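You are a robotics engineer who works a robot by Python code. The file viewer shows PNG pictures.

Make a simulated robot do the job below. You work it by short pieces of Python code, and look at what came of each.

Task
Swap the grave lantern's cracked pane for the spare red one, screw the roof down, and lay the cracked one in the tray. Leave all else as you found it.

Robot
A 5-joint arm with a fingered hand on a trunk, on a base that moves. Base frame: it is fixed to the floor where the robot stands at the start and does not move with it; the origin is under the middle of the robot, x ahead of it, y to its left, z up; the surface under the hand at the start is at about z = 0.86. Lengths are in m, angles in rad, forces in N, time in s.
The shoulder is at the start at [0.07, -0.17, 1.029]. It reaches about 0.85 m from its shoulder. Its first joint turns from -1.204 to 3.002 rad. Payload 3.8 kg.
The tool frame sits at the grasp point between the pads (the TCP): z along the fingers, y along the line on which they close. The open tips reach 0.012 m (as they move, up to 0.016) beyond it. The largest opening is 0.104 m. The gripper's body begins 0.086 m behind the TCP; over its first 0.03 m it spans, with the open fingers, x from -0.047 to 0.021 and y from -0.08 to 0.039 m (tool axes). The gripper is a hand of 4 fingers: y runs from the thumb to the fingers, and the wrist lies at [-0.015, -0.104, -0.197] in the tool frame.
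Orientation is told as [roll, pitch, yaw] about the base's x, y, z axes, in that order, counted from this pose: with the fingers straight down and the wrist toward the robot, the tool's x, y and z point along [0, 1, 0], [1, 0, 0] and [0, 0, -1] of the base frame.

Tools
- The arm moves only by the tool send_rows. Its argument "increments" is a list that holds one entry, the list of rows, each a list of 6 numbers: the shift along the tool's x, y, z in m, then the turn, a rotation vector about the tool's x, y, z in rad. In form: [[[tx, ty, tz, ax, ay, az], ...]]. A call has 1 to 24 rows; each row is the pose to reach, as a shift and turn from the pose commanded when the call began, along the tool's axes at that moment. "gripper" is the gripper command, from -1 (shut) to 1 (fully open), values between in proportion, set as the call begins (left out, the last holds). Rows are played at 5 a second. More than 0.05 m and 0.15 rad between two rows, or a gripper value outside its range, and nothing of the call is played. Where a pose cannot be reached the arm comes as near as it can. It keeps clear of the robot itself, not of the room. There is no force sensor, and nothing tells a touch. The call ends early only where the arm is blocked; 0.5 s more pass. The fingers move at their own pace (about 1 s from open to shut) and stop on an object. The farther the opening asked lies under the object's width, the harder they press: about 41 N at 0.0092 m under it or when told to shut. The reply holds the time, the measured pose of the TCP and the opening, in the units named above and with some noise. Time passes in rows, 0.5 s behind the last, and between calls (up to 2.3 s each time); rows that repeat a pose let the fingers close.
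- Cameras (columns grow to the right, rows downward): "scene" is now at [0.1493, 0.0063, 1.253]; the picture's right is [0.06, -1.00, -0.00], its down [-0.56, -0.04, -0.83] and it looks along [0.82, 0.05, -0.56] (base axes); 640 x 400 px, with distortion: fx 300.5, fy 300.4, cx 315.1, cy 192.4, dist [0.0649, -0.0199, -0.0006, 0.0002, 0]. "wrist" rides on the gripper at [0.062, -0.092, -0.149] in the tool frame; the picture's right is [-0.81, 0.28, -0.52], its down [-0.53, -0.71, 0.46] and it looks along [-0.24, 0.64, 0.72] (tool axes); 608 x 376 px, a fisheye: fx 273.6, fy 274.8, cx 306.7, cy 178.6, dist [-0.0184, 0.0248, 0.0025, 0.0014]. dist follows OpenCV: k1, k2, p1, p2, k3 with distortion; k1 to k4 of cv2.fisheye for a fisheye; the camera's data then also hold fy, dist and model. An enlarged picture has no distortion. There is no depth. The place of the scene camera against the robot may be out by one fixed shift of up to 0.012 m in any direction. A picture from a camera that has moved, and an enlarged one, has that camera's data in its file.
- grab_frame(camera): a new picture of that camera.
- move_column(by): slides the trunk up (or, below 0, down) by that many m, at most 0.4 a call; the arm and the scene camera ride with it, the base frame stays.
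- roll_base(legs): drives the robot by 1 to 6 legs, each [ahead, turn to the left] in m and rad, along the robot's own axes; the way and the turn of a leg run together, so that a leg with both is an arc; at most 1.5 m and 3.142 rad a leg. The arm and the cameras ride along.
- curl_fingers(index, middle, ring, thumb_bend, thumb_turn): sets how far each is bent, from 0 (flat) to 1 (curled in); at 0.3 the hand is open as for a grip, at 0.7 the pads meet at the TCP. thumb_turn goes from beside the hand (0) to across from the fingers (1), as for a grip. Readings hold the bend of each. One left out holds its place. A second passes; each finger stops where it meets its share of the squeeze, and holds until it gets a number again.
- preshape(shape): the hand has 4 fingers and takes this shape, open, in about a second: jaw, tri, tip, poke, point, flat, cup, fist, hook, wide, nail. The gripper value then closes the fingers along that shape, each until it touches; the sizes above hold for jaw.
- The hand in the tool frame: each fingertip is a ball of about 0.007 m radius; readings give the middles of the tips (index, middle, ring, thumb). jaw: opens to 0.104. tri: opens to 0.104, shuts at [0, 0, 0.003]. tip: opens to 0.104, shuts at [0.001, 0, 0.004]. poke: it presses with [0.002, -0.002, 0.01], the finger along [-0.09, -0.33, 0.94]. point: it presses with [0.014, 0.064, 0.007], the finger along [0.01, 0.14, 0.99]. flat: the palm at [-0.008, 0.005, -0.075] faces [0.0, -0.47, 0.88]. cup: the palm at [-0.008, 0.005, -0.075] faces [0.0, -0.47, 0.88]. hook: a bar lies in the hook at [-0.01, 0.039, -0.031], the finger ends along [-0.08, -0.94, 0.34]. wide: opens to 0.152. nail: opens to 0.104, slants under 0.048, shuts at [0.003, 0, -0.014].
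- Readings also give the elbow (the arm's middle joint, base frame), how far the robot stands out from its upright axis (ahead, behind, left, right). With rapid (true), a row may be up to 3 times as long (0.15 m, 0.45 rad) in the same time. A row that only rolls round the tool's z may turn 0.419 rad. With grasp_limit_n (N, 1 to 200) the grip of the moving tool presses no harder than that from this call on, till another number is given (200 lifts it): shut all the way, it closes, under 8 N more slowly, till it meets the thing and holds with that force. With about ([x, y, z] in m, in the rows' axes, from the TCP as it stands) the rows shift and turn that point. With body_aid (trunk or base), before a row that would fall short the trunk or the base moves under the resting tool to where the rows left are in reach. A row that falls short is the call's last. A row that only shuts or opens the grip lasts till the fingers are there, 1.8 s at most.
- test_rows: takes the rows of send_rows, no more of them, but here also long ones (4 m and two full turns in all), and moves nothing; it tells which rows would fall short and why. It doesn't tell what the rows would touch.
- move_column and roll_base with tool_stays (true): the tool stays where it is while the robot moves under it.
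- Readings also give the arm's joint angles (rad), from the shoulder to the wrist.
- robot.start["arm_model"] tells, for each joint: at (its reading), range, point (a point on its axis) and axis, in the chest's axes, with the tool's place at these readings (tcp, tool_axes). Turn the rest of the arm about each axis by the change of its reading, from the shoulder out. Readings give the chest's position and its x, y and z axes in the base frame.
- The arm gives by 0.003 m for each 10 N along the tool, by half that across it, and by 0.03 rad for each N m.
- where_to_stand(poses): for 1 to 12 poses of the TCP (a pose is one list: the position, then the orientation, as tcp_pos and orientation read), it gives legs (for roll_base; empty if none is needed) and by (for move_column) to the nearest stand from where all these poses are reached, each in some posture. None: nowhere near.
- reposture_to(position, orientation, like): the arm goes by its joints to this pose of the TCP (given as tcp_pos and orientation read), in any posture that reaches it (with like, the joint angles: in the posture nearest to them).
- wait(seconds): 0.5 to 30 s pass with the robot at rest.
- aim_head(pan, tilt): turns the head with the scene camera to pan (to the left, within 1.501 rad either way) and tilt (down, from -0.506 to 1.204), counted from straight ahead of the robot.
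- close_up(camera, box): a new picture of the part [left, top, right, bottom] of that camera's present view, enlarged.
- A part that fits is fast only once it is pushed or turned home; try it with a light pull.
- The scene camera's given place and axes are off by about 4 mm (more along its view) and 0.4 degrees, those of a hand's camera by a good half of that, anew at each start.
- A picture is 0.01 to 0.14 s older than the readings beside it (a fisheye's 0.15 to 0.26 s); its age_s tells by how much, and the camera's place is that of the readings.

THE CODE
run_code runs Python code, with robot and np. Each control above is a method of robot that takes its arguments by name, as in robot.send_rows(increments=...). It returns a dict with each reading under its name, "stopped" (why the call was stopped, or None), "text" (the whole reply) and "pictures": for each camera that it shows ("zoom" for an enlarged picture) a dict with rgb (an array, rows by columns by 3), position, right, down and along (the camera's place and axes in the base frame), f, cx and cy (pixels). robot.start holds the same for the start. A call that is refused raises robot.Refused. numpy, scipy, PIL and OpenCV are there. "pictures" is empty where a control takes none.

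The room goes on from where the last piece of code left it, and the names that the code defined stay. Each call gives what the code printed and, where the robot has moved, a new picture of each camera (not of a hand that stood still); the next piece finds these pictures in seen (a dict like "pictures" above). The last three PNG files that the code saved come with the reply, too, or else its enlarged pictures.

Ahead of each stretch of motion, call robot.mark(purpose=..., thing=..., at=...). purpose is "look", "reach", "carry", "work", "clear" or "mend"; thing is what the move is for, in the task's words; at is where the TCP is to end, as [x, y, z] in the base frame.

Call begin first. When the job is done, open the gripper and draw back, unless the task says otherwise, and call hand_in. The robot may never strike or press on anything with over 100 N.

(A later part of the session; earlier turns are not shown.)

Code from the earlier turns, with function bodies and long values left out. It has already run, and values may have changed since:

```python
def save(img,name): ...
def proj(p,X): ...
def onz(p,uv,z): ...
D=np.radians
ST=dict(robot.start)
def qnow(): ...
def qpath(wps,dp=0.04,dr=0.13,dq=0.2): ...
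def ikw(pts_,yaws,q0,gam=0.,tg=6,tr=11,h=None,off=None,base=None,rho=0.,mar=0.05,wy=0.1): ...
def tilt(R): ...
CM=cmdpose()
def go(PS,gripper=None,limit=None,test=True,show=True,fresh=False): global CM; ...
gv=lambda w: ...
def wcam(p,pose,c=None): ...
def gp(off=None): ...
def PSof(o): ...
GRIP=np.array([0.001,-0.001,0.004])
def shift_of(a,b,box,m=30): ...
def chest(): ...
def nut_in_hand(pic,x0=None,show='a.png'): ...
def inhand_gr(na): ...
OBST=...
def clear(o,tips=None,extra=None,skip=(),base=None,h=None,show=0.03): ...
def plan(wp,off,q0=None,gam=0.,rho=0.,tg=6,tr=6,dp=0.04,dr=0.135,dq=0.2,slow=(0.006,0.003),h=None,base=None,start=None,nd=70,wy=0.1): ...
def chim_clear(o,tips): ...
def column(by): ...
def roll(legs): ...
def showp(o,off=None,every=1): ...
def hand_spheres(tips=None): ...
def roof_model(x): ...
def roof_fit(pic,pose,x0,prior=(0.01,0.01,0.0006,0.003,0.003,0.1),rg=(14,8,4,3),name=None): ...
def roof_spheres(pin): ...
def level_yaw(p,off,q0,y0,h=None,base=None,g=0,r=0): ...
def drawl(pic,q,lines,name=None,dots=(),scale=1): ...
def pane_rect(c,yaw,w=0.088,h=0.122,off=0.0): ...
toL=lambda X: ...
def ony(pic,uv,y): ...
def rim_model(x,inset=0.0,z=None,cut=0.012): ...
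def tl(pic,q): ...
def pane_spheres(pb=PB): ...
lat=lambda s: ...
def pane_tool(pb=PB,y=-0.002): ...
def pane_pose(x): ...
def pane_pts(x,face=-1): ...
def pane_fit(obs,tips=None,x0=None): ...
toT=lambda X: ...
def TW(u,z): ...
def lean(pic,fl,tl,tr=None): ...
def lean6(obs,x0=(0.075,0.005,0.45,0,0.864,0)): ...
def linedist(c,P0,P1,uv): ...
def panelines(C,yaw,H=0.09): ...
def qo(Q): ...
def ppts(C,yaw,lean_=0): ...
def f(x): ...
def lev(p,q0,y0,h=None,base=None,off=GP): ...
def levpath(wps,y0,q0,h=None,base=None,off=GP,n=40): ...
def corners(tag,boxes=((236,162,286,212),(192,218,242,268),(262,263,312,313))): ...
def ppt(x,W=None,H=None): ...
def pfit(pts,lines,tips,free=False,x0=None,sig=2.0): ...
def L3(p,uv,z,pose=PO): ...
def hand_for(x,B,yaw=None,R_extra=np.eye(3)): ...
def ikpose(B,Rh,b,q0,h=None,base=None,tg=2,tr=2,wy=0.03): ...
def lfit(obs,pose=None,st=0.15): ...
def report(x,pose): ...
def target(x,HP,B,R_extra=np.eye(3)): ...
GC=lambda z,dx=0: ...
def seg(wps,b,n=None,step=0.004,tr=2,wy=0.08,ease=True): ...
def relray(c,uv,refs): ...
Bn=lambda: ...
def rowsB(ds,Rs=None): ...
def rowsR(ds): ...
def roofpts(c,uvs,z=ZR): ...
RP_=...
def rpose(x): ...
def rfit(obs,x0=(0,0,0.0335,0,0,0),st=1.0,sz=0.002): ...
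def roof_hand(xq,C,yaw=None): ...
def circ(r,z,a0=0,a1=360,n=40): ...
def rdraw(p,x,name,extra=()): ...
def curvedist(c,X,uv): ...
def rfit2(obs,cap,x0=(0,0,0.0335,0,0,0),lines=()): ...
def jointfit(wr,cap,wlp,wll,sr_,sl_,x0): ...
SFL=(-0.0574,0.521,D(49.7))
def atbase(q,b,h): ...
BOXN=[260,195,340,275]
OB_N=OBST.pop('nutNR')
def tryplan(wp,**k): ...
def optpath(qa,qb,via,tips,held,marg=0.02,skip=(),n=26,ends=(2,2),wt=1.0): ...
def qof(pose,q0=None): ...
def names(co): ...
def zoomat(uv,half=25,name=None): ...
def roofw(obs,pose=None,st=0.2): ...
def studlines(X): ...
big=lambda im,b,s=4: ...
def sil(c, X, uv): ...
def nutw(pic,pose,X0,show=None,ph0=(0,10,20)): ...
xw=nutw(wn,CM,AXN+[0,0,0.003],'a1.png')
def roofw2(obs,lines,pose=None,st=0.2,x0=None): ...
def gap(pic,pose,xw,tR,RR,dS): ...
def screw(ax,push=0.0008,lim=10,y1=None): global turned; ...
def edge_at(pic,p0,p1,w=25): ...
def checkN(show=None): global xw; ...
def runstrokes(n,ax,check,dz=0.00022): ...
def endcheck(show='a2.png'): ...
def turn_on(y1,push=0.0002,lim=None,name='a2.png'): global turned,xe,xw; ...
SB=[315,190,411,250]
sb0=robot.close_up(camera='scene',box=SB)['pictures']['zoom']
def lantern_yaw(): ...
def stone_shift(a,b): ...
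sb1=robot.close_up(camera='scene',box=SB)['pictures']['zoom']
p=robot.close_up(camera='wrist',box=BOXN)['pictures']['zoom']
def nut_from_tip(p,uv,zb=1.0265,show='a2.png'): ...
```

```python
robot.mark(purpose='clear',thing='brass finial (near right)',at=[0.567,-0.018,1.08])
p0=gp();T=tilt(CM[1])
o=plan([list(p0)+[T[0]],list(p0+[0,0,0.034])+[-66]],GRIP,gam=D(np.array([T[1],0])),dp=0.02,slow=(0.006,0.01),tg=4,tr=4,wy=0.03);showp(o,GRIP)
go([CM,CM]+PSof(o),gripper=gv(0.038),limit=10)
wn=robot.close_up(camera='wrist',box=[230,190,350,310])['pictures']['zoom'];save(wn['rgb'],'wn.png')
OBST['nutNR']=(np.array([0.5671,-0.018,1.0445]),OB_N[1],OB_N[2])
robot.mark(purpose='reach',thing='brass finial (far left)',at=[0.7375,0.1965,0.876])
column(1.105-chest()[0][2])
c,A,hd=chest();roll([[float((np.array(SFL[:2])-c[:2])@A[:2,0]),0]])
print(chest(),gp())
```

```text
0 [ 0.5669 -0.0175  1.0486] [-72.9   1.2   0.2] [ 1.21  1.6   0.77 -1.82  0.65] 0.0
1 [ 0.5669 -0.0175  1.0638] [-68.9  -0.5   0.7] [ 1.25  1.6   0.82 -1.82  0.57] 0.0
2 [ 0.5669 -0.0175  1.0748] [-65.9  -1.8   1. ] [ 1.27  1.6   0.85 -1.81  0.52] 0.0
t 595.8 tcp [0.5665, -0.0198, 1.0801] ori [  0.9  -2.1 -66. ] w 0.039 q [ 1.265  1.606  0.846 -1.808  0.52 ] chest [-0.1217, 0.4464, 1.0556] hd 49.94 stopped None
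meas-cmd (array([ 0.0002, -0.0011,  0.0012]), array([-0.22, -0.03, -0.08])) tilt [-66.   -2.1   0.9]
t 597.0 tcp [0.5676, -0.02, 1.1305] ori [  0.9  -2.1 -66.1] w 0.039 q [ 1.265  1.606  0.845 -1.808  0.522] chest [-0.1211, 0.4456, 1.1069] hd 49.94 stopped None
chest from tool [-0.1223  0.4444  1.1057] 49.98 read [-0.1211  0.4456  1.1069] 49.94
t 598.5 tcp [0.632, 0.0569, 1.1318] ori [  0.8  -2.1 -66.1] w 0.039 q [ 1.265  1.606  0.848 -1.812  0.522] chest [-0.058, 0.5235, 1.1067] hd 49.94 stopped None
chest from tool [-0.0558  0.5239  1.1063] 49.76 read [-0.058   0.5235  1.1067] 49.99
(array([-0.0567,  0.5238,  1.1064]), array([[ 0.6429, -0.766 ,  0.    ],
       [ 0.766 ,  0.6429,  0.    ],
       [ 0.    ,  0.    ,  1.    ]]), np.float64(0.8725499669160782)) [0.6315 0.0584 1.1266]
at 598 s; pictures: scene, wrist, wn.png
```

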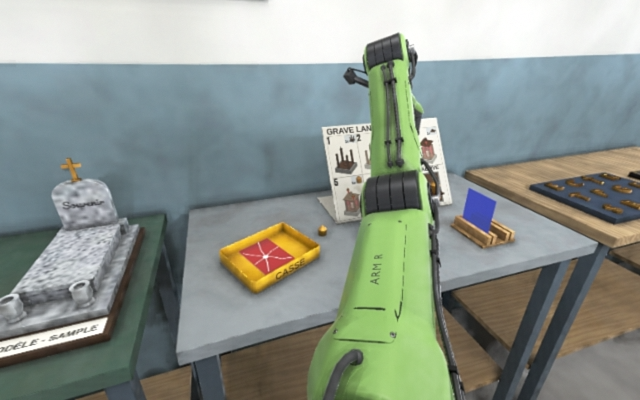

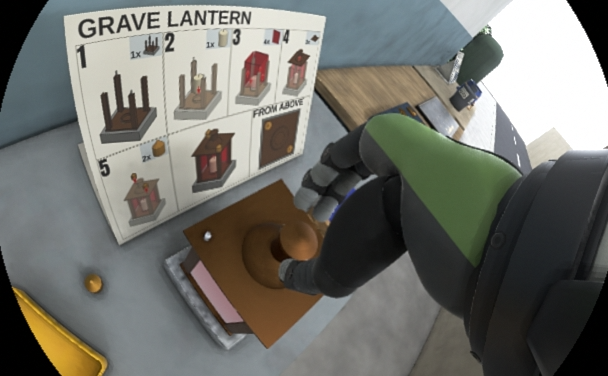

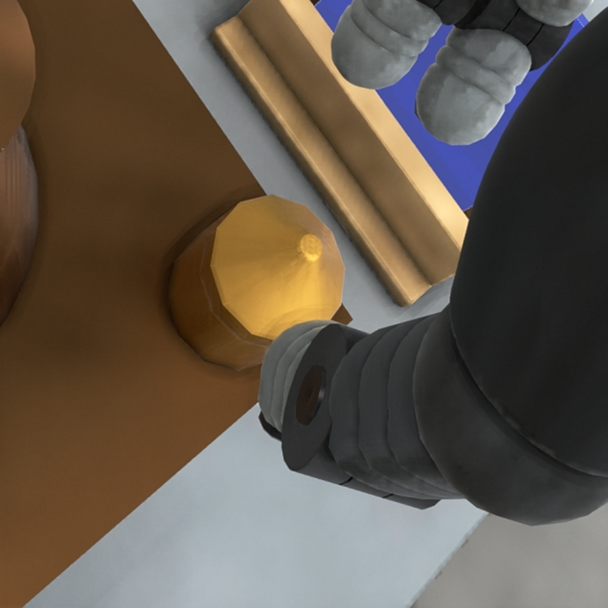

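```python
k1=zoomat((93,284),25);k2=zoomat((200,236),25);k3=zoomat((268,345),25);k4=zoomat((278,182),25)
save(np.vstack([np.hstack([k1['rgb'],k2['rgb']]),np.hstack([k3['rgb'],k4['rgb']])]),'k.png')
```

```text
at 598 s; pictures: k.png
```

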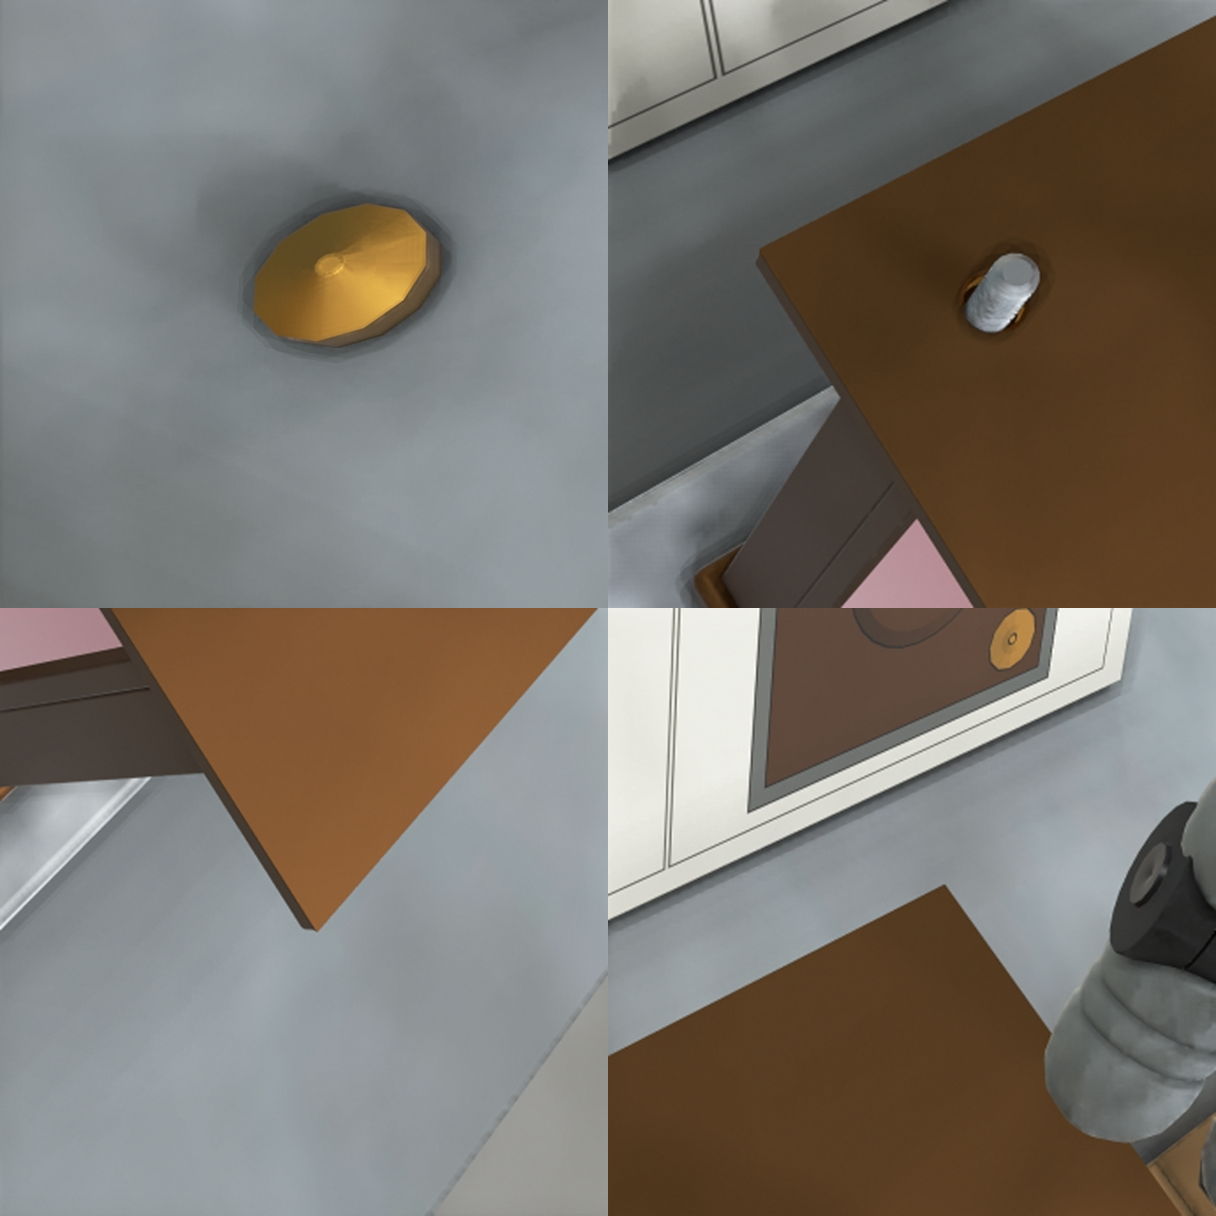

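```python
tR3,RR3=roofw([(k2,'FL',(761-608,249)),(k3,'NL',(317,932-608)),(k4,'FR',(945-608,884-608))])
XF=onz(wcam(k2,CM),(1016-608,272),tR3[2]+0.0133);dF=RR3.T@(XF-tR3);print('FL stud',XF.round(4),'in roof frame',dF.round(4))
NF=onz(wcam(k1,CM),(330,265),0.889);print('nut',NF.round(4))
G=np.r_[NF[:2],0.8715]
q0_=qof(CM);aPre=lev(G+[0,0,0.04],[0.95,1.22,0.55,-1.6,1.2],-78,off=GRIP);print(tilt(aPre['R']),aPre['q'])
via=[q0_+(aPre['q']-q0_)*t for t in(0.25,0.5,0.75)]
Qc=optpath(q0_,aPre['q'],via,ST['fingertips'],None,marg=0.024,skip=('nutFL',),ends=(0.5,0.5))
Q=qpath(Qc[::5],dp=0.04,dr=0.125);Q=list(Q[:-1])+[Q[-2]+(Q[-1]-Q[-2])*t for t in(0.65,0.92,1.0)]
o=qo(Q);showp(o,GRIP,2);clear(o,skip=('chimney',),show=0.04);print(min(chim_clear(o,ST['fingertips'])))
```

```text
roof [0.6251 0.0287 1.029 ] [-0.11 -0.06 -5.47] res [-0.3 -0.5  0.5  0.  -0.2  0.7 -0.6 -0.3]
FL stud [0.6799 0.0762 1.0423] in roof frame [0.0501 0.0525 0.0133]
nut [0.739  0.1984 0.889 ]
[-82.4065  -0.      -0.    ] [ 0.9264  1.2345  0.561  -1.6418  1.2295]
0 [0.6501 0.0813 1.1061] [-68.2  -0.5   0.3] [ 1.22  1.56  0.81 -1.82  0.61] 0.0
2 [0.6872 0.1266 1.0646] [-71.8   0.1  -0.1] [ 1.13  1.46  0.77 -1.8   0.79] 0.0
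4 [0.7171 0.1622 1.0103] [-75.9  -0.    0.1] [ 1.04  1.36  0.71 -1.76  0.97] 0.0
6 [0.7334 0.1861 0.9447] [-80.6   0.1  -0.1] [ 0.96  1.28  0.61 -1.68  1.15] 0.0
8 [0.7387 0.1975 0.9142] [-82.3   0.   -0. ] [ 0.93  1.24  0.56 -1.65  1.22] 0.0
9 [0.739  0.1984 0.9115] [-82.4   0.   -0. ] [ 0.93  1.23  0.56 -1.64  1.23] 0.0
clear {'body': (0.0341, 'finger1', 3), 'trayR': (0.0396, 'thumb', 9), 'nutFL': (0.0187, 'finger0', 9), 'studFL': (0.0246, 'finger1', 2), 'roof': (0.0231, 'finger1', 3)}
(24, 'finger1')
at 598 s; pictures: none, as the robot has not moved
```

```python
dn=[lev(G+[0,0,z],aPre['q'],-83,off=GRIP)['q'] for z in(0.018,0.007,0.002,0.0)]
Q=list(qpath(Qc[::5],dp=0.04,dr=0.125))+dn
o=qo(Q);showp(o[-6:],GRIP);clear(o,skip=('chimney','nutFL'),show=0.02)
go(PSof(o))
wn=robot.close_up(camera='wrist',box=BOXN)['pictures']['zoom'];xw=nutw(wn,CM,np.r_[G[:2],0.8595],'a1.png');print(gp())
```

```text
0 [0.7334 0.1861 0.9447] [-80.6   0.1  -0.1] [ 0.96  1.28  0.61 -1.68  1.15] 0.0
1 [0.739  0.1984 0.9115] [-82.4   0.   -0. ] [ 0.93  1.23  0.56 -1.64  1.23] 0.0
2 [0.739  0.1984 0.8895] [-84.  -0.   0.] [ 0.91  1.22  0.51 -1.6   1.28] 0.0
3 [0.739  0.1984 0.8785] [-84.5  -0.    0. ] [ 0.9   1.21  0.49 -1.58  1.29] 0.0
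4 [0.739  0.1984 0.8735] [-84.7   0.    0. ] [ 0.9   1.2   0.48 -1.57  1.3 ] 0.0
5 [0.739  0.1984 0.8715] [-84.7  -0.   -0. ] [ 0.9   1.2   0.47 -1.56  1.31] 0.0
clear {'table': (0.0043, 'finger1', 11)}
t 601.9 tcp [0.7387, 0.1984, 0.8764] ori [ -0.1   0.  -84.5] w 0.039 q [ 0.895  1.197  0.476 -1.567  1.306] chest [-0.0571, 0.5221, 1.1071] hd 49.99 stopped None
meas-cmd (array([0.0006, 0.001 , 0.0009]), array([-0.01,  0.11,  0.22])) tilt [-84.5  -0.   -0.1]
nut [0.7377 0.197  0.8577] tilt [-0.4 -0.1] phase 19.4 (166, 202)
[0.739  0.1984 0.8715]
at 602 s; pictures: scene, wrist, a1.png
```

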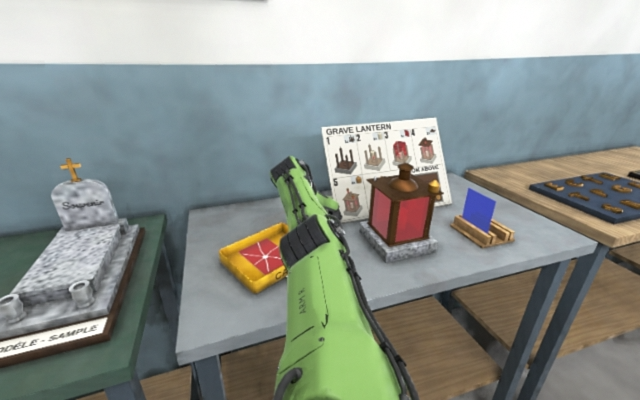

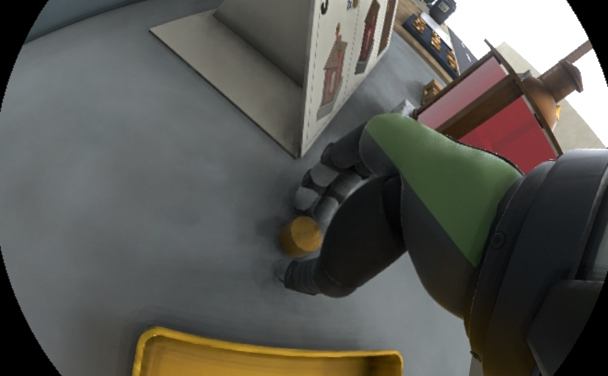

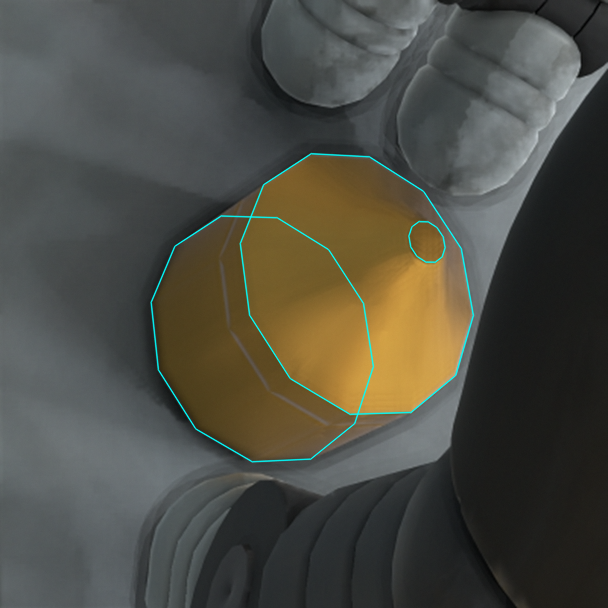

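```python
go([CM],gripper=-1,limit=10);print(ST['fingertips'])
wn=robot.close_up(camera='wrist',box=BOXN)['pictures']['zoom'];xn,nb,na=nut_in_hand(wn)
OB_F=OBST.pop('nutFL');nuts=np.array([list(nb+[0,0,-0.008])+[0.0135]])
p0=gp();E=np.r_[XF[:2]-[0.0008,0.0005],1.0297+0.0133+0.012+0.011]
for y in(-80,-74,-68,-62): a=ikw([E],[D(y)],[1.2,1.5,0.65,-1.66,0.7],0,2,2,off=GRIP,wy=0.05)[0];print(y,tilt(a['R']).round(1),a['q'].round(2))
aE=ikw([E],[D(-70)],[1.2,1.5,0.65,-1.66,0.7],0,2,2,off=GRIP,wy=0.02)[0]
q0_=qof(CM);qS=lev(p0+[0,0,0.03],qnow(),-83,off=GRIP)['q'];qE=ikw([E+[0.002,0.006,0.008]],[D(-69)],aE['q'],0,3,3,off=GRIP,wy=0.03)[0]['q']
via=[ikw([p],[D(-72)],qS,0,6,6,off=GRIP,wy=0.01)[0]['q'] for p in((0.73,0.19,0.97),(0.715,0.165,1.04),(0.695,0.12,1.075))]
Qc=optpath(qS,qE,via,ST['fingertips'],nuts,skip=('studFL',),marg=0.02)
Q=qpath([q0_]+list(Qc[::3])+[Qc[-1],aE['q']],dp=0.034,dr=0.12)
Q=[q0_+(Q[0]-q0_)*0.25]+list(Q[:-1])+[Q[-2]+(Q[-1]-Q[-2])*t for t in(0.6,0.9,1.0)]
o=qo(Q);showp(o,GRIP,2);clear(o,extra=nuts,skip=('chimney',),show=0.03);print(min(chim_clear(o,ST['fingertips'])))
```

```text
t 603.6 tcp [0.7387, 0.1981, 0.8759] ori [ -0.1   0.  -84.5] w 0.0182 q [ 0.895  1.197  0.475 -1.566  1.306] chest [-0.0571, 0.5221, 1.1071] hd 49.99 stopped None
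meas-cmd (array([0.0006, 0.0007, 0.0004]), array([-0.01,  0.11,  0.22])) tilt [-84.5  -0.   -0.1]
[[0.0078, 0.0138, 0.0047], [-0.0083, 0.0141, 0.0036], [-0.0253, -0.0068, -0.0603], [0.0001, -0.0198, 0.0031]]
nut in hand: shoulder [-0.0006 -0.0004 -0.0013] tilt deg [-0.9  0.5] bottom [-0.0005 -0.0001  0.0167] (139, 202)
-80 [-79.5  -2.9   3.5] [ 1.09  1.52  0.69 -1.71  0.89]
-74 [-73.7  -1.9   1.8] [ 1.14  1.52  0.68 -1.68  0.77]
-68 [-67.9  -0.8   0.6] [ 1.2   1.52  0.67 -1.66  0.65]
-62 [-62.    0.3  -0.2] [ 1.26  1.52  0.66 -1.64  0.53]
0 [0.7393 0.1983 0.8797] [-84.3   0.    0. ] [ 0.9   1.21  0.49 -1.58  1.29] 0.0
2 [0.7355 0.1837 0.9342] [-80.8   0.   -0. ] [ 0.96  1.27  0.57 -1.65  1.16] 0.0
4 [0.7225 0.1559 0.993 ] [-75.7   0.   -0.1] [ 1.03  1.36  0.64 -1.69  0.98] 0.0
6 [0.7007 0.1264 1.0478] [-70.4  -0.2   0.2] [ 1.13  1.44  0.72 -1.73  0.79] 0.0
8 [0.6832 0.0859 1.066 ] [-69.1  -1.    0.9] [ 1.18  1.51  0.69 -1.68  0.69] 0.0
10 [0.679  0.0757 1.066 ] [-69.1  -1.    0.9] [ 1.19  1.52  0.67 -1.67  0.68] 0.0
clear {'table': (0.0015, 'held', 0), 'body': (0.0222, 'held', 10), 'studFL': (0.0047, 'held', 10), 'roof': (0.0192, 'held', 10)}
(21, 'finger2')
at 604 s; pictures: scene, wrist, a.png
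```

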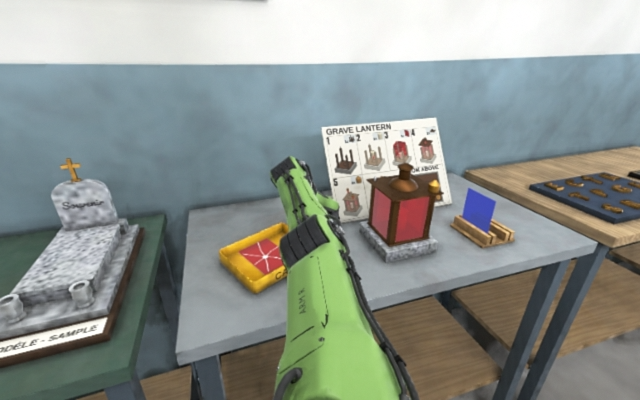

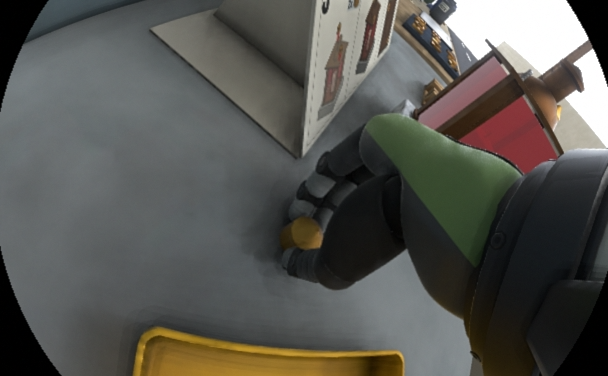

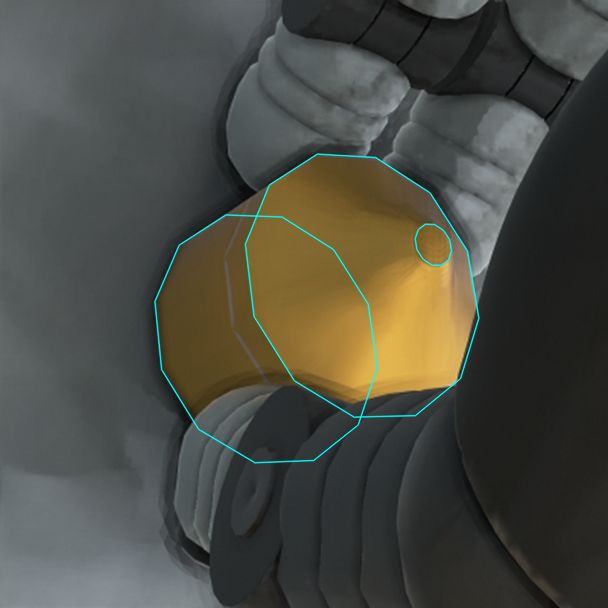

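```python
robot.mark(purpose='carry',thing='brass finial (far left)',at=[0.679,0.076,1.049])
go(PSof(o))
wn=robot.close_up(camera='wrist',box=BOXN)['pictures']['zoom'];save(wn['rgb'],'wn.png');xn,nb,na=nut_in_hand(wn,xn)
cw=wcam(robot.grab_frame(camera='wrist')['pictures']['wrist'],CM)
print({k:proj(cw,tR3+RR3@np.array(RP_[k]))[0].round(0) for k in('FL','FR','NL','NR')})
wz=robot.close_up(camera='wrist',box=[200,130,400,330])['pictures']['zoom'];save(wz['rgb'],'wz.png')
```

```text
t 606.1 tcp [0.6788, 0.0762, 1.0703] ori [  0.7  -1.2 -69.2] w 0.0177 q [ 1.18   1.517  0.675 -1.667  0.684] chest [-0.057, 0.522, 1.1071] hd 49.99 stopped None
meas-cmd (array([0.0004, 0.0017, 0.0003]), array([-0.19,  0.06, -0.01])) tilt [-69.2  -1.2   0.7]
nut in hand: shoulder [-0.0006 -0.0004 -0.0015] tilt deg [-0.6 -0.6] bottom [-0.0008 -0.0002  0.0165] (123, 200)
{'FL': array([250., 242.]), 'FR': array([342., 173.]), 'NL': array([355., 365.]), 'NR': array([414., 267.])}
at 606 s; pictures: scene, wrist, wn.png, a.png, wz.png
```

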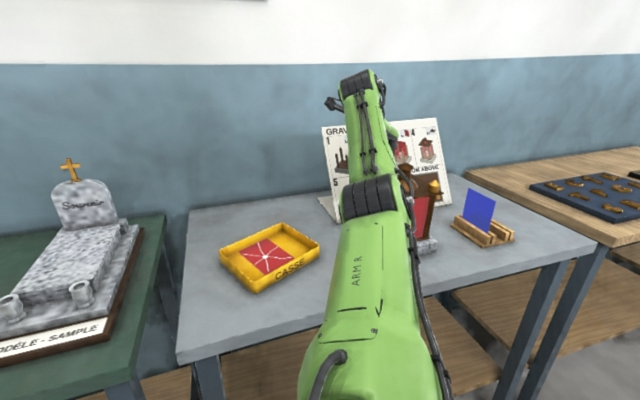

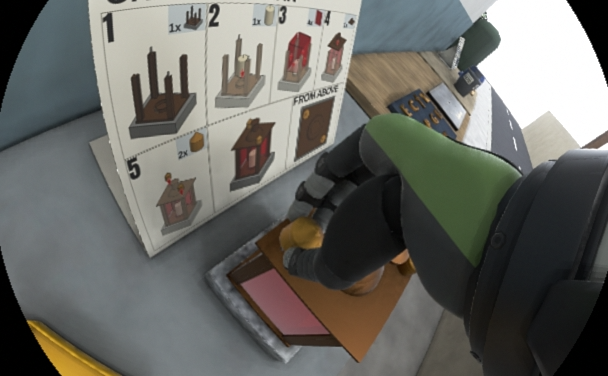

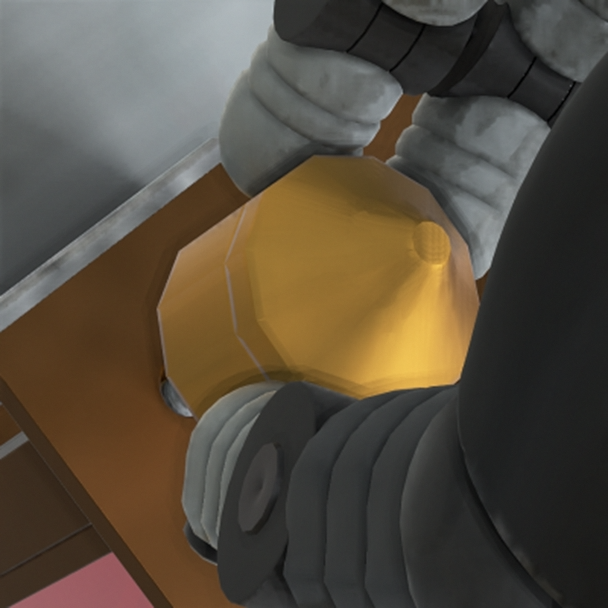

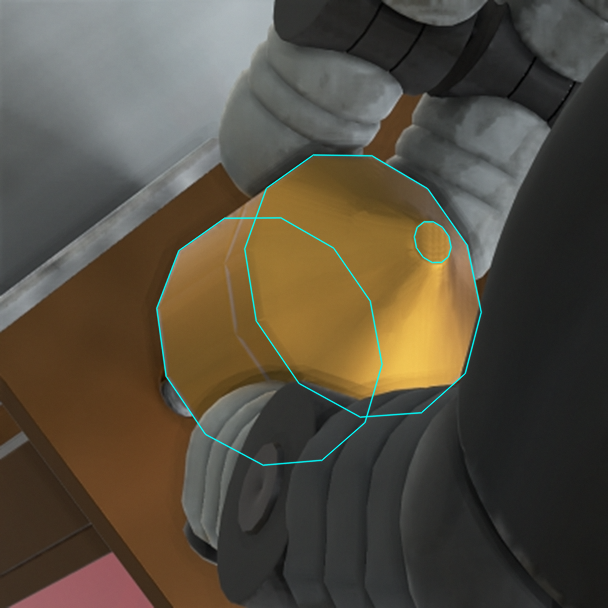

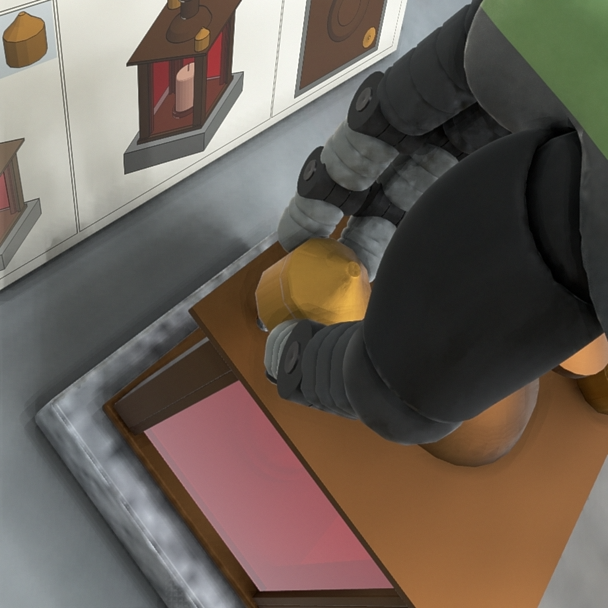

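```python
k2=zoomat((268,240),25);k3=zoomat((365,350),25)
save(np.hstack([k2['rgb'],k3['rgb']]),'k.png')
```

```text
at 606 s; pictures: k.png
```

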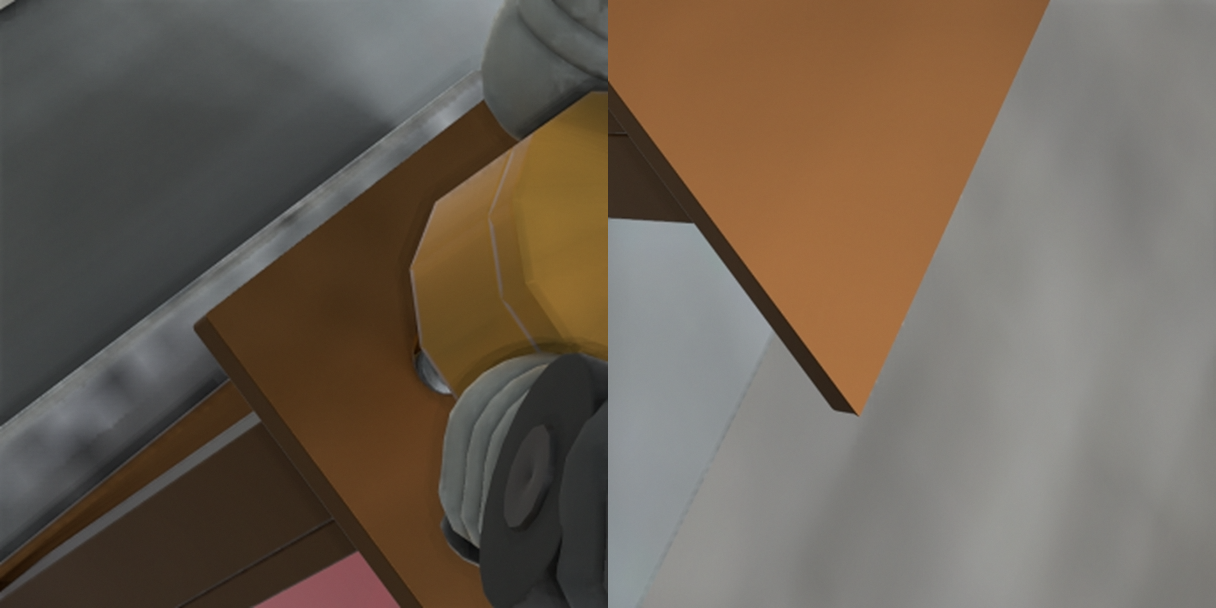

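```python
tR4,RR4=roofw2([(k2,'FL',(208,314)),(k3,'NL',(860-608,416))],[(k2,'FL','FR',(483,101)),(k3,'NL','NR',(1050-608,0)),(k2,'FL','NL',(425,607)),(k3,'FL','NL',(0,79))])
hF_=tR4+RR4@np.array(RP_['hFL']);print('hole',hF_.round(4),'stud by dF',(tR4+RR4@np.r_[dF[:2],0]).round(4))
print('nut bottom',(CM[0]+CM[1]@nb).round(4),(CM[1]@na).round(3))
c2=wcam(k2,CM);im=drawl(k2,c2,studlines(hF_)[::2],scale=6);save(np.hstack([big(k2['rgb'],(395,320,495,420),6),im[1920:2520,2370:2970]]),'k.png')
```

```text
roof [0.6221 0.0247 1.0297] [-0.02 -0.01 -5.51] res [-0.5 -0.1 -0.   0.2 -0.3  0.1  0.1  0.2 -0.1 -0.1]
hole [0.6775 0.0703 1.0297] stud by dF [0.677  0.0721 1.0297]
nut bottom [0.6779 0.0742 1.0534] [-0.015  0.025  1.   ]
at 606 s; pictures: k.png
```

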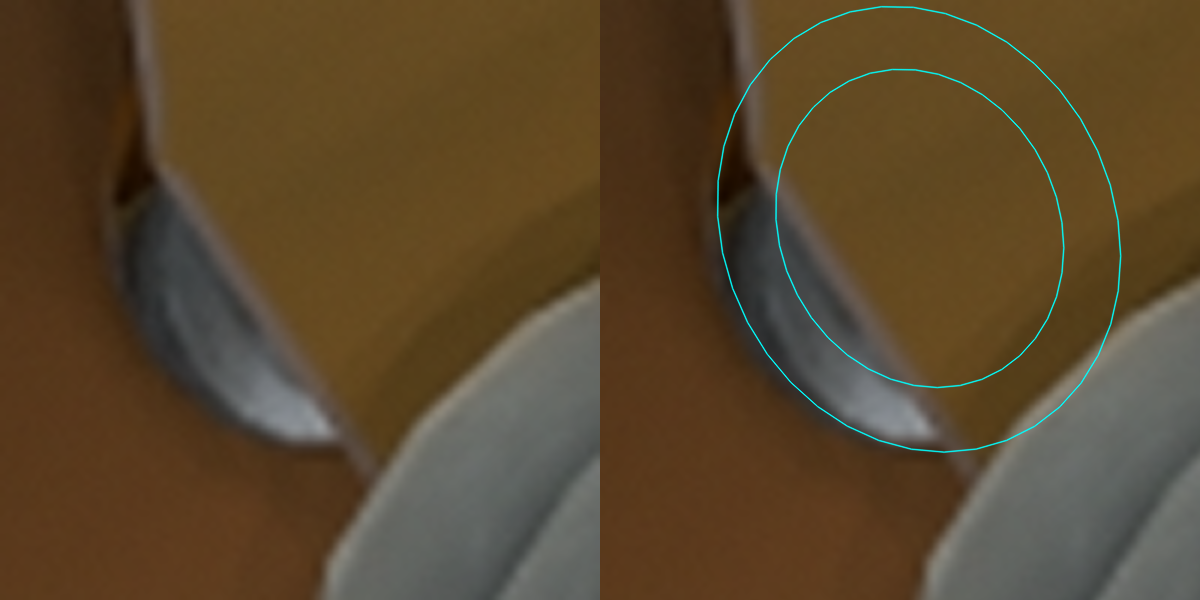

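```python
print([np.round(v,4) for v in sil(c2,hF_,(418.3,353))])
dF=np.array([0.0504,0.0514,0]);AXF=tR4+RR4@dF;print(AXF)
b0=CM[0]+CM[1]@nb;gr=inhand_gr(na);print(np.degrees(gr))
Bs=[b0+(AXF+[0,0,0.0163]-b0)*np.array([t,t,u]) for t,u in((0.5,0.3),(0.9,0.65),(1,0.92),(1,1))]
o=ikw(Bs,D(np.array([-69,-68.5,-68,-68])),qnow(),gr[0]*0.7,2,2,off=nb,rho=gr[1]*0.7,wy=0.03);showp(o,nb)
go(PSof(o))
wn=robot.close_up(camera='wrist',box=BOXN)['pictures']['zoom'];xn,nb,na=nut_in_hand(wn,xn,None)
k2=zoomat((275,238),25);k3=zoomat((370,350),25)
save(np.hstack([k2['rgb'],k3['rgb']]),'k.png')
```

```text
[np.float64(0.0018), array([-0.9791,  0.2033,  0.    ])]
[0.6772 0.071  1.0297]
[0.5733 0.5776]
0 [0.6776 0.0726 1.0512] [-68.7  -0.5   1.1] [ 1.2   1.52  0.66 -1.66  0.67] 0.0001
1 [0.6773 0.0713 1.0486] [-68.3  -0.2   0.9] [ 1.21  1.52  0.65 -1.65  0.66] 0.0001
2 [0.6772 0.071  1.0466] [-67.9   0.    0.7] [ 1.21  1.52  0.64 -1.64  0.65] 0.0
3 [0.6772 0.071  1.046 ] [-67.9   0.1   0.6] [ 1.21  1.52  0.64 -1.64  0.65] 0.0
t 607.2 tcp [0.6787, 0.0711, 1.0624] ori [  0.6  -0.1 -67.9] w 0.0168 q [ 1.208  1.518  0.642 -1.646  0.649] chest [-0.0569, 0.522, 1.1071] hd 49.99 stopped None
meas-cmd (array([ 0.0008,  0.    , -0.0002]), array([-0.16,  0.01,  0.  ])) tilt [-67.9  -0.1   0.6]
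nut in hand: shoulder [-0.0005 -0.0004 -0.0013] tilt deg [-0.   1.3] bottom [-0.0001 -0.0004  0.0167] (129, 199)
at 607 s; pictures: scene, wrist, k.png
```

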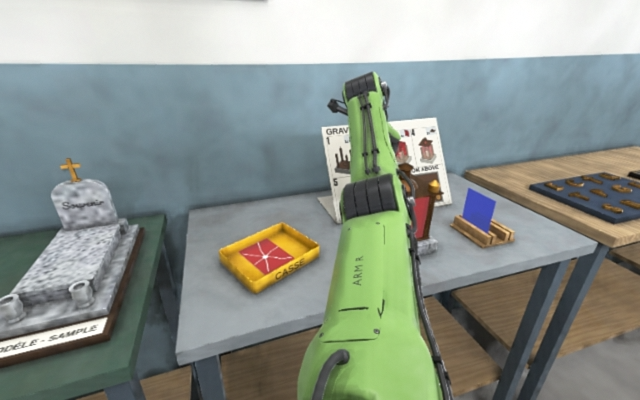

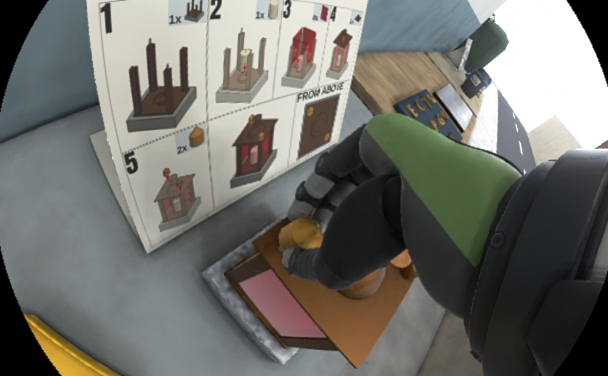

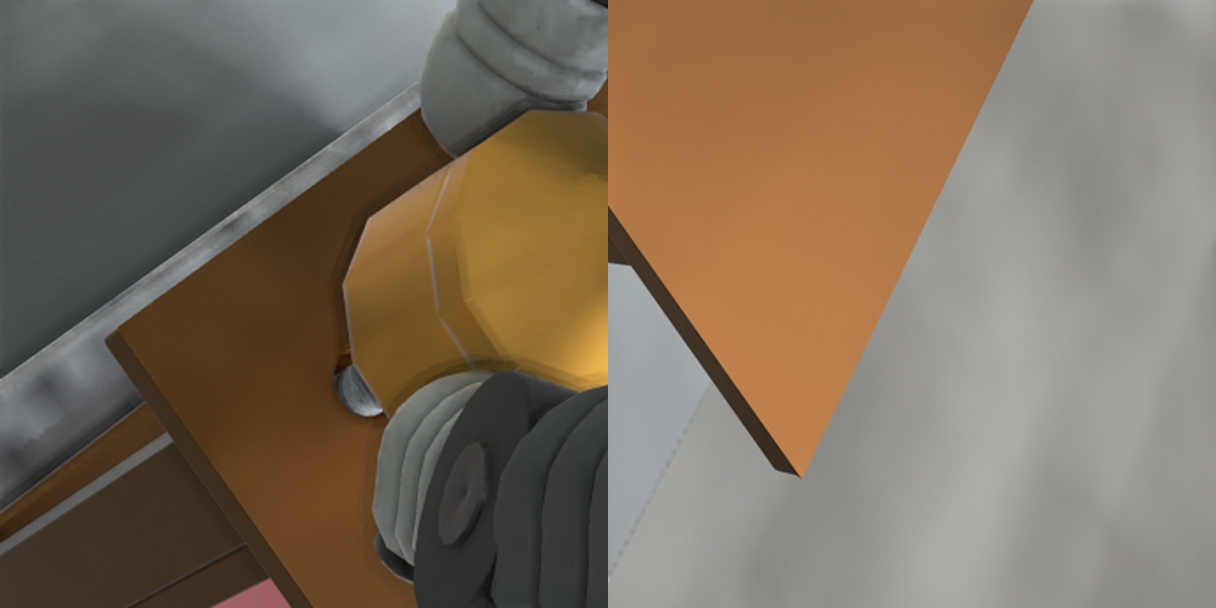

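```python
tR4,RR4=roofw2([(k2,'FL',(119,328)),(k3,'NL',(802-608,479))],[(k2,'FL','FR',(420,109)),(k3,'NL','NR',(1034-608,0)),(k2,'FL','NL',(314,607)),(k3,'FL','NL',(0,205))])
AXF=tR4+RR4@dF;print('stud',AXF.round(4),'nut bottom',(CM[0]+CM[1]@nb).round(4),(CM[1]@na).round(3))
c2=wcam(k2,CM);print(sil(c2,AXF,(340,371)),sil(c2,AXF,(381,413)))
im=drawl(k2,c2,studlines(AXF)[:1]+[tR4+RR4@np.array(RP_['hFL'])+circ(0.0035,0)],scale=6);save(np.hstack([big(k2['rgb'],(315,340,415,440),6),im[2040:2640,1890:2490]]),'k.png')
```

```text
roof [0.6232 0.0271 1.0288] [-0.02 -0.   -5.44] res [-0.5  0.  -0.   0.2 -0.2  0.1  0.3  0.1 -0.1 -0. ]
stud [0.6782 0.0735 1.0288] nut bottom [0.6778 0.0714 1.0459] [-0.03  -0.014  0.999]
(np.float64(0.0023723708874375826), array([-0.9804,  0.1968,  0.    ])) (np.float64(-0.0026896041541427437), array([-0.97  ,  0.2431,  0.    ]))
at 607 s; pictures: k.png
```

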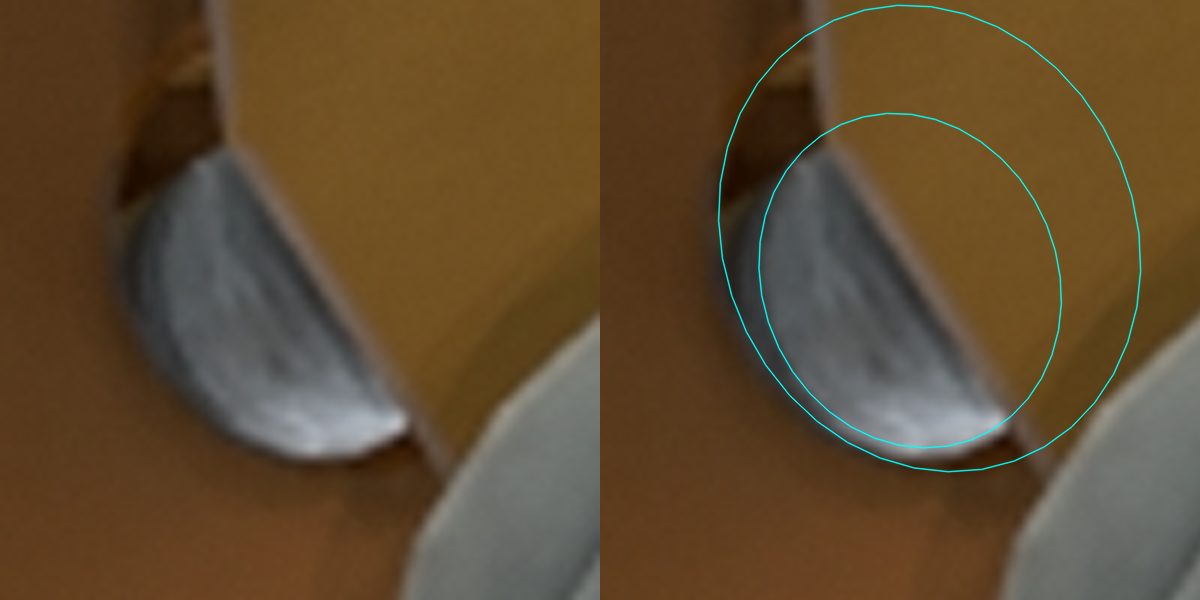

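```python
b0=CM[0]+CM[1]@nb;T=tilt(CM[1]);tg_=AXF+[-0.0001,0,0.0148]
o=ikw([b0+(tg_-b0)*t for t in(0.7,1,1)],D(np.full(3,T[0])),qnow(),D(T[1]),2,2,off=nb,rho=D(T[2]),wy=0.03)
go(PSof(o))
wn=robot.close_up(camera='wrist',box=BOXN)['pictures']['zoom'];xn,nb,na=nut_in_hand(wn,xn,None)
k2=zoomat((275,238),25);k3=zoomat((370,350),25)
save(np.hstack([k2['rgb'],k3['rgb']]),'k.png')
```

```text
t 608.0 tcp [0.6782, 0.0724, 1.0597] ori [  0.5   0.2 -68. ] w 0.0168 q [ 1.204  1.515  0.635 -1.644  0.654] chest [-0.057, 0.522, 1.1071] hd 49.99 stopped None
meas-cmd (array([-0.0001, -0.0006, -0.0006]), array([-0.15, -0.16, -0.02])) tilt [-68.    0.2   0.5]
nut in hand: shoulder [-0.0005 -0.0003 -0.0012] tilt deg [-0.   1.3] bottom [-0.0001 -0.0003  0.0168] (138, 198)
at 608 s; pictures: scene, wrist, k.png
```

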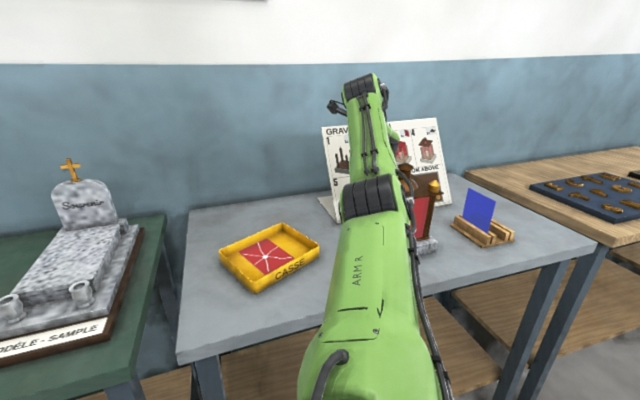

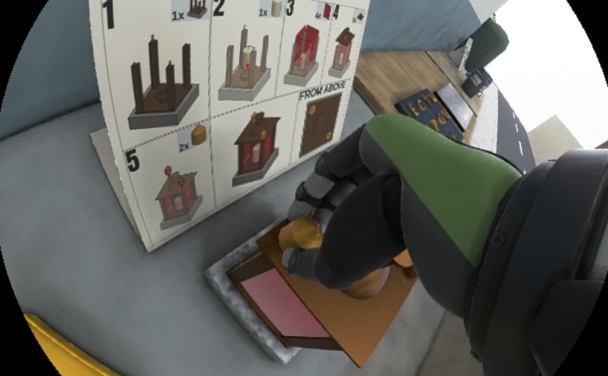

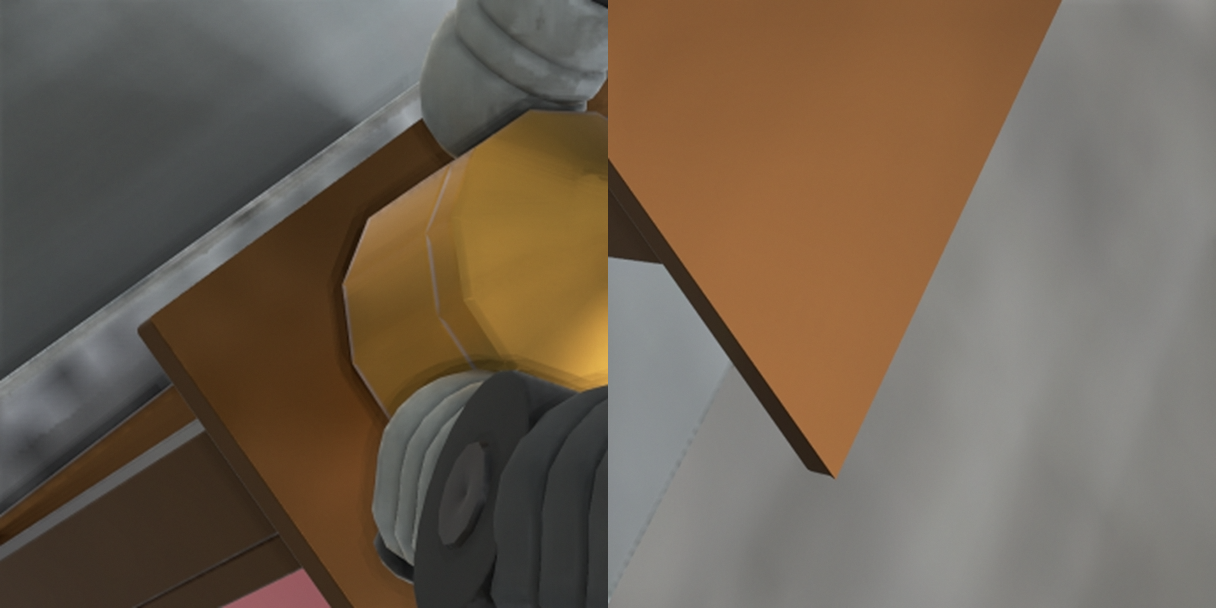

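```python
tR4,RR4=roofw2([(k2,'FL',(152,319)),(k3,'NL',(835-608,479))],[(k2,'FL','FR',(421,120)),(k3,'NL','NR',(1062-608,0)),(k2,'FL','NL',(353,607)),(k3,'FL','NL',(0,157))])
AXF=tR4+RR4@dF+[-0.0001,0,0];b0=CM[0]+CM[1]@nb;print('stud',AXF.round(4),'nut bottom',b0.round(4),(CM[1]@na).round(3))
if np.linalg.norm((AXF-b0)[:2])<0.0012:
    robot.mark(purpose='work',thing='brass finial (far left)',at=[0.678,0.073,1.046])
    hb=[0.0135,0.0115,0.0095,0.0075,0.0063,0.006];T=tilt(CM[1])
    o=ikw([AXF+[0,0,h] for h in hb],D(np.linspace(-68,-70,len(hb))),qnow(),D(T[1]),2,2,off=nb,rho=D(T[2]),wy=0.03);showp(o,nb,5)
    go(PSof(o))
    wn=robot.close_up(camera='wrist',box=BOXN)['pictures']['zoom'];xn2,nb2,na2=nut_in_hand(wn,xn);print(ST['fingertips'],CM[0]+CM[1]@nb2,CM[1]@na2)
```

```text
roof [0.6223 0.0281 1.03  ] [-0.04  0.   -5.43] res [-0.7 -0.1  0.2  0.2 -0.3  0.2  0.4 -0.1 -0.2  0. ]
stud [0.6772 0.0745 1.0299] nut bottom [0.6781 0.0734 1.0435] [-0.025 -0.017  1.   ]
at 608 s; pictures: none, as the robot has not moved
```

```python
robot.mark(purpose='work',thing='brass finial (far left)',at=[0.678,0.073,1.046])
AXF=AXF+[0.0002,-0.0002,0]
hb=[0.0138,0.0130,0.0115,0.0095,0.0075,0.0063,0.006];T=tilt(CM[1])
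o=ikw([AXF+[0,0,h] for h in hb],D(np.linspace(-68,-70,len(hb))),qnow(),D(T[1]),2,2,off=nb,rho=D(T[2]),wy=0.03);showp(o,nb,6)
go(PSof(o))
wn=robot.close_up(camera='wrist',box=BOXN)['pictures']['zoom'];xn2,nb2,na2=nut_in_hand(wn,xn);print(ST['fingertips'],CM[0]+CM[1]@nb2,CM[1]@na2)
k2=zoomat((275,238),25);k3=zoomat((370,350),25)
save(np.hstack([k2['rgb'],k3['rgb']]),'k.png')
```

```text
0 [0.6774 0.0743 1.0437] [-68.    0.5   0.3] [ 1.21  1.52  0.64 -1.65  0.65] 0.0
6 [0.6774 0.0743 1.0359] [-70.1   0.8   0.1] [ 1.18  1.51  0.62 -1.65  0.69] 0.0
t 609.6 tcp [0.6778, 0.0729, 1.0529] ori [  0.1   0.7 -70.1] w 0.0168 q [ 1.182  1.51   0.623 -1.653  0.695] chest [-0.0571, 0.5218, 1.1071] hd 49.99 stopped None
meas-cmd (array([ 0.0001, -0.0009,  0.0001]), array([-0.01, -0.03,  0.07])) tilt [-70.1   0.7   0.1]
nut in hand: shoulder [-0.0005 -0.0003 -0.0013] tilt deg [-0.2  0.6] bottom [-0.0003 -0.0002  0.0167] (127, 198)
[[0.0085, 0.0137, 0.0038], [-0.0089, 0.0144, 0.0043], [-0.0249, -0.0034, -0.0658], [0.0007, -0.0177, 0.0024]] [0.6773 0.0742 1.0361] [-0.007  -0.0134  0.9999]
at 610 s; pictures: scene, wrist, a.png, k.png
```

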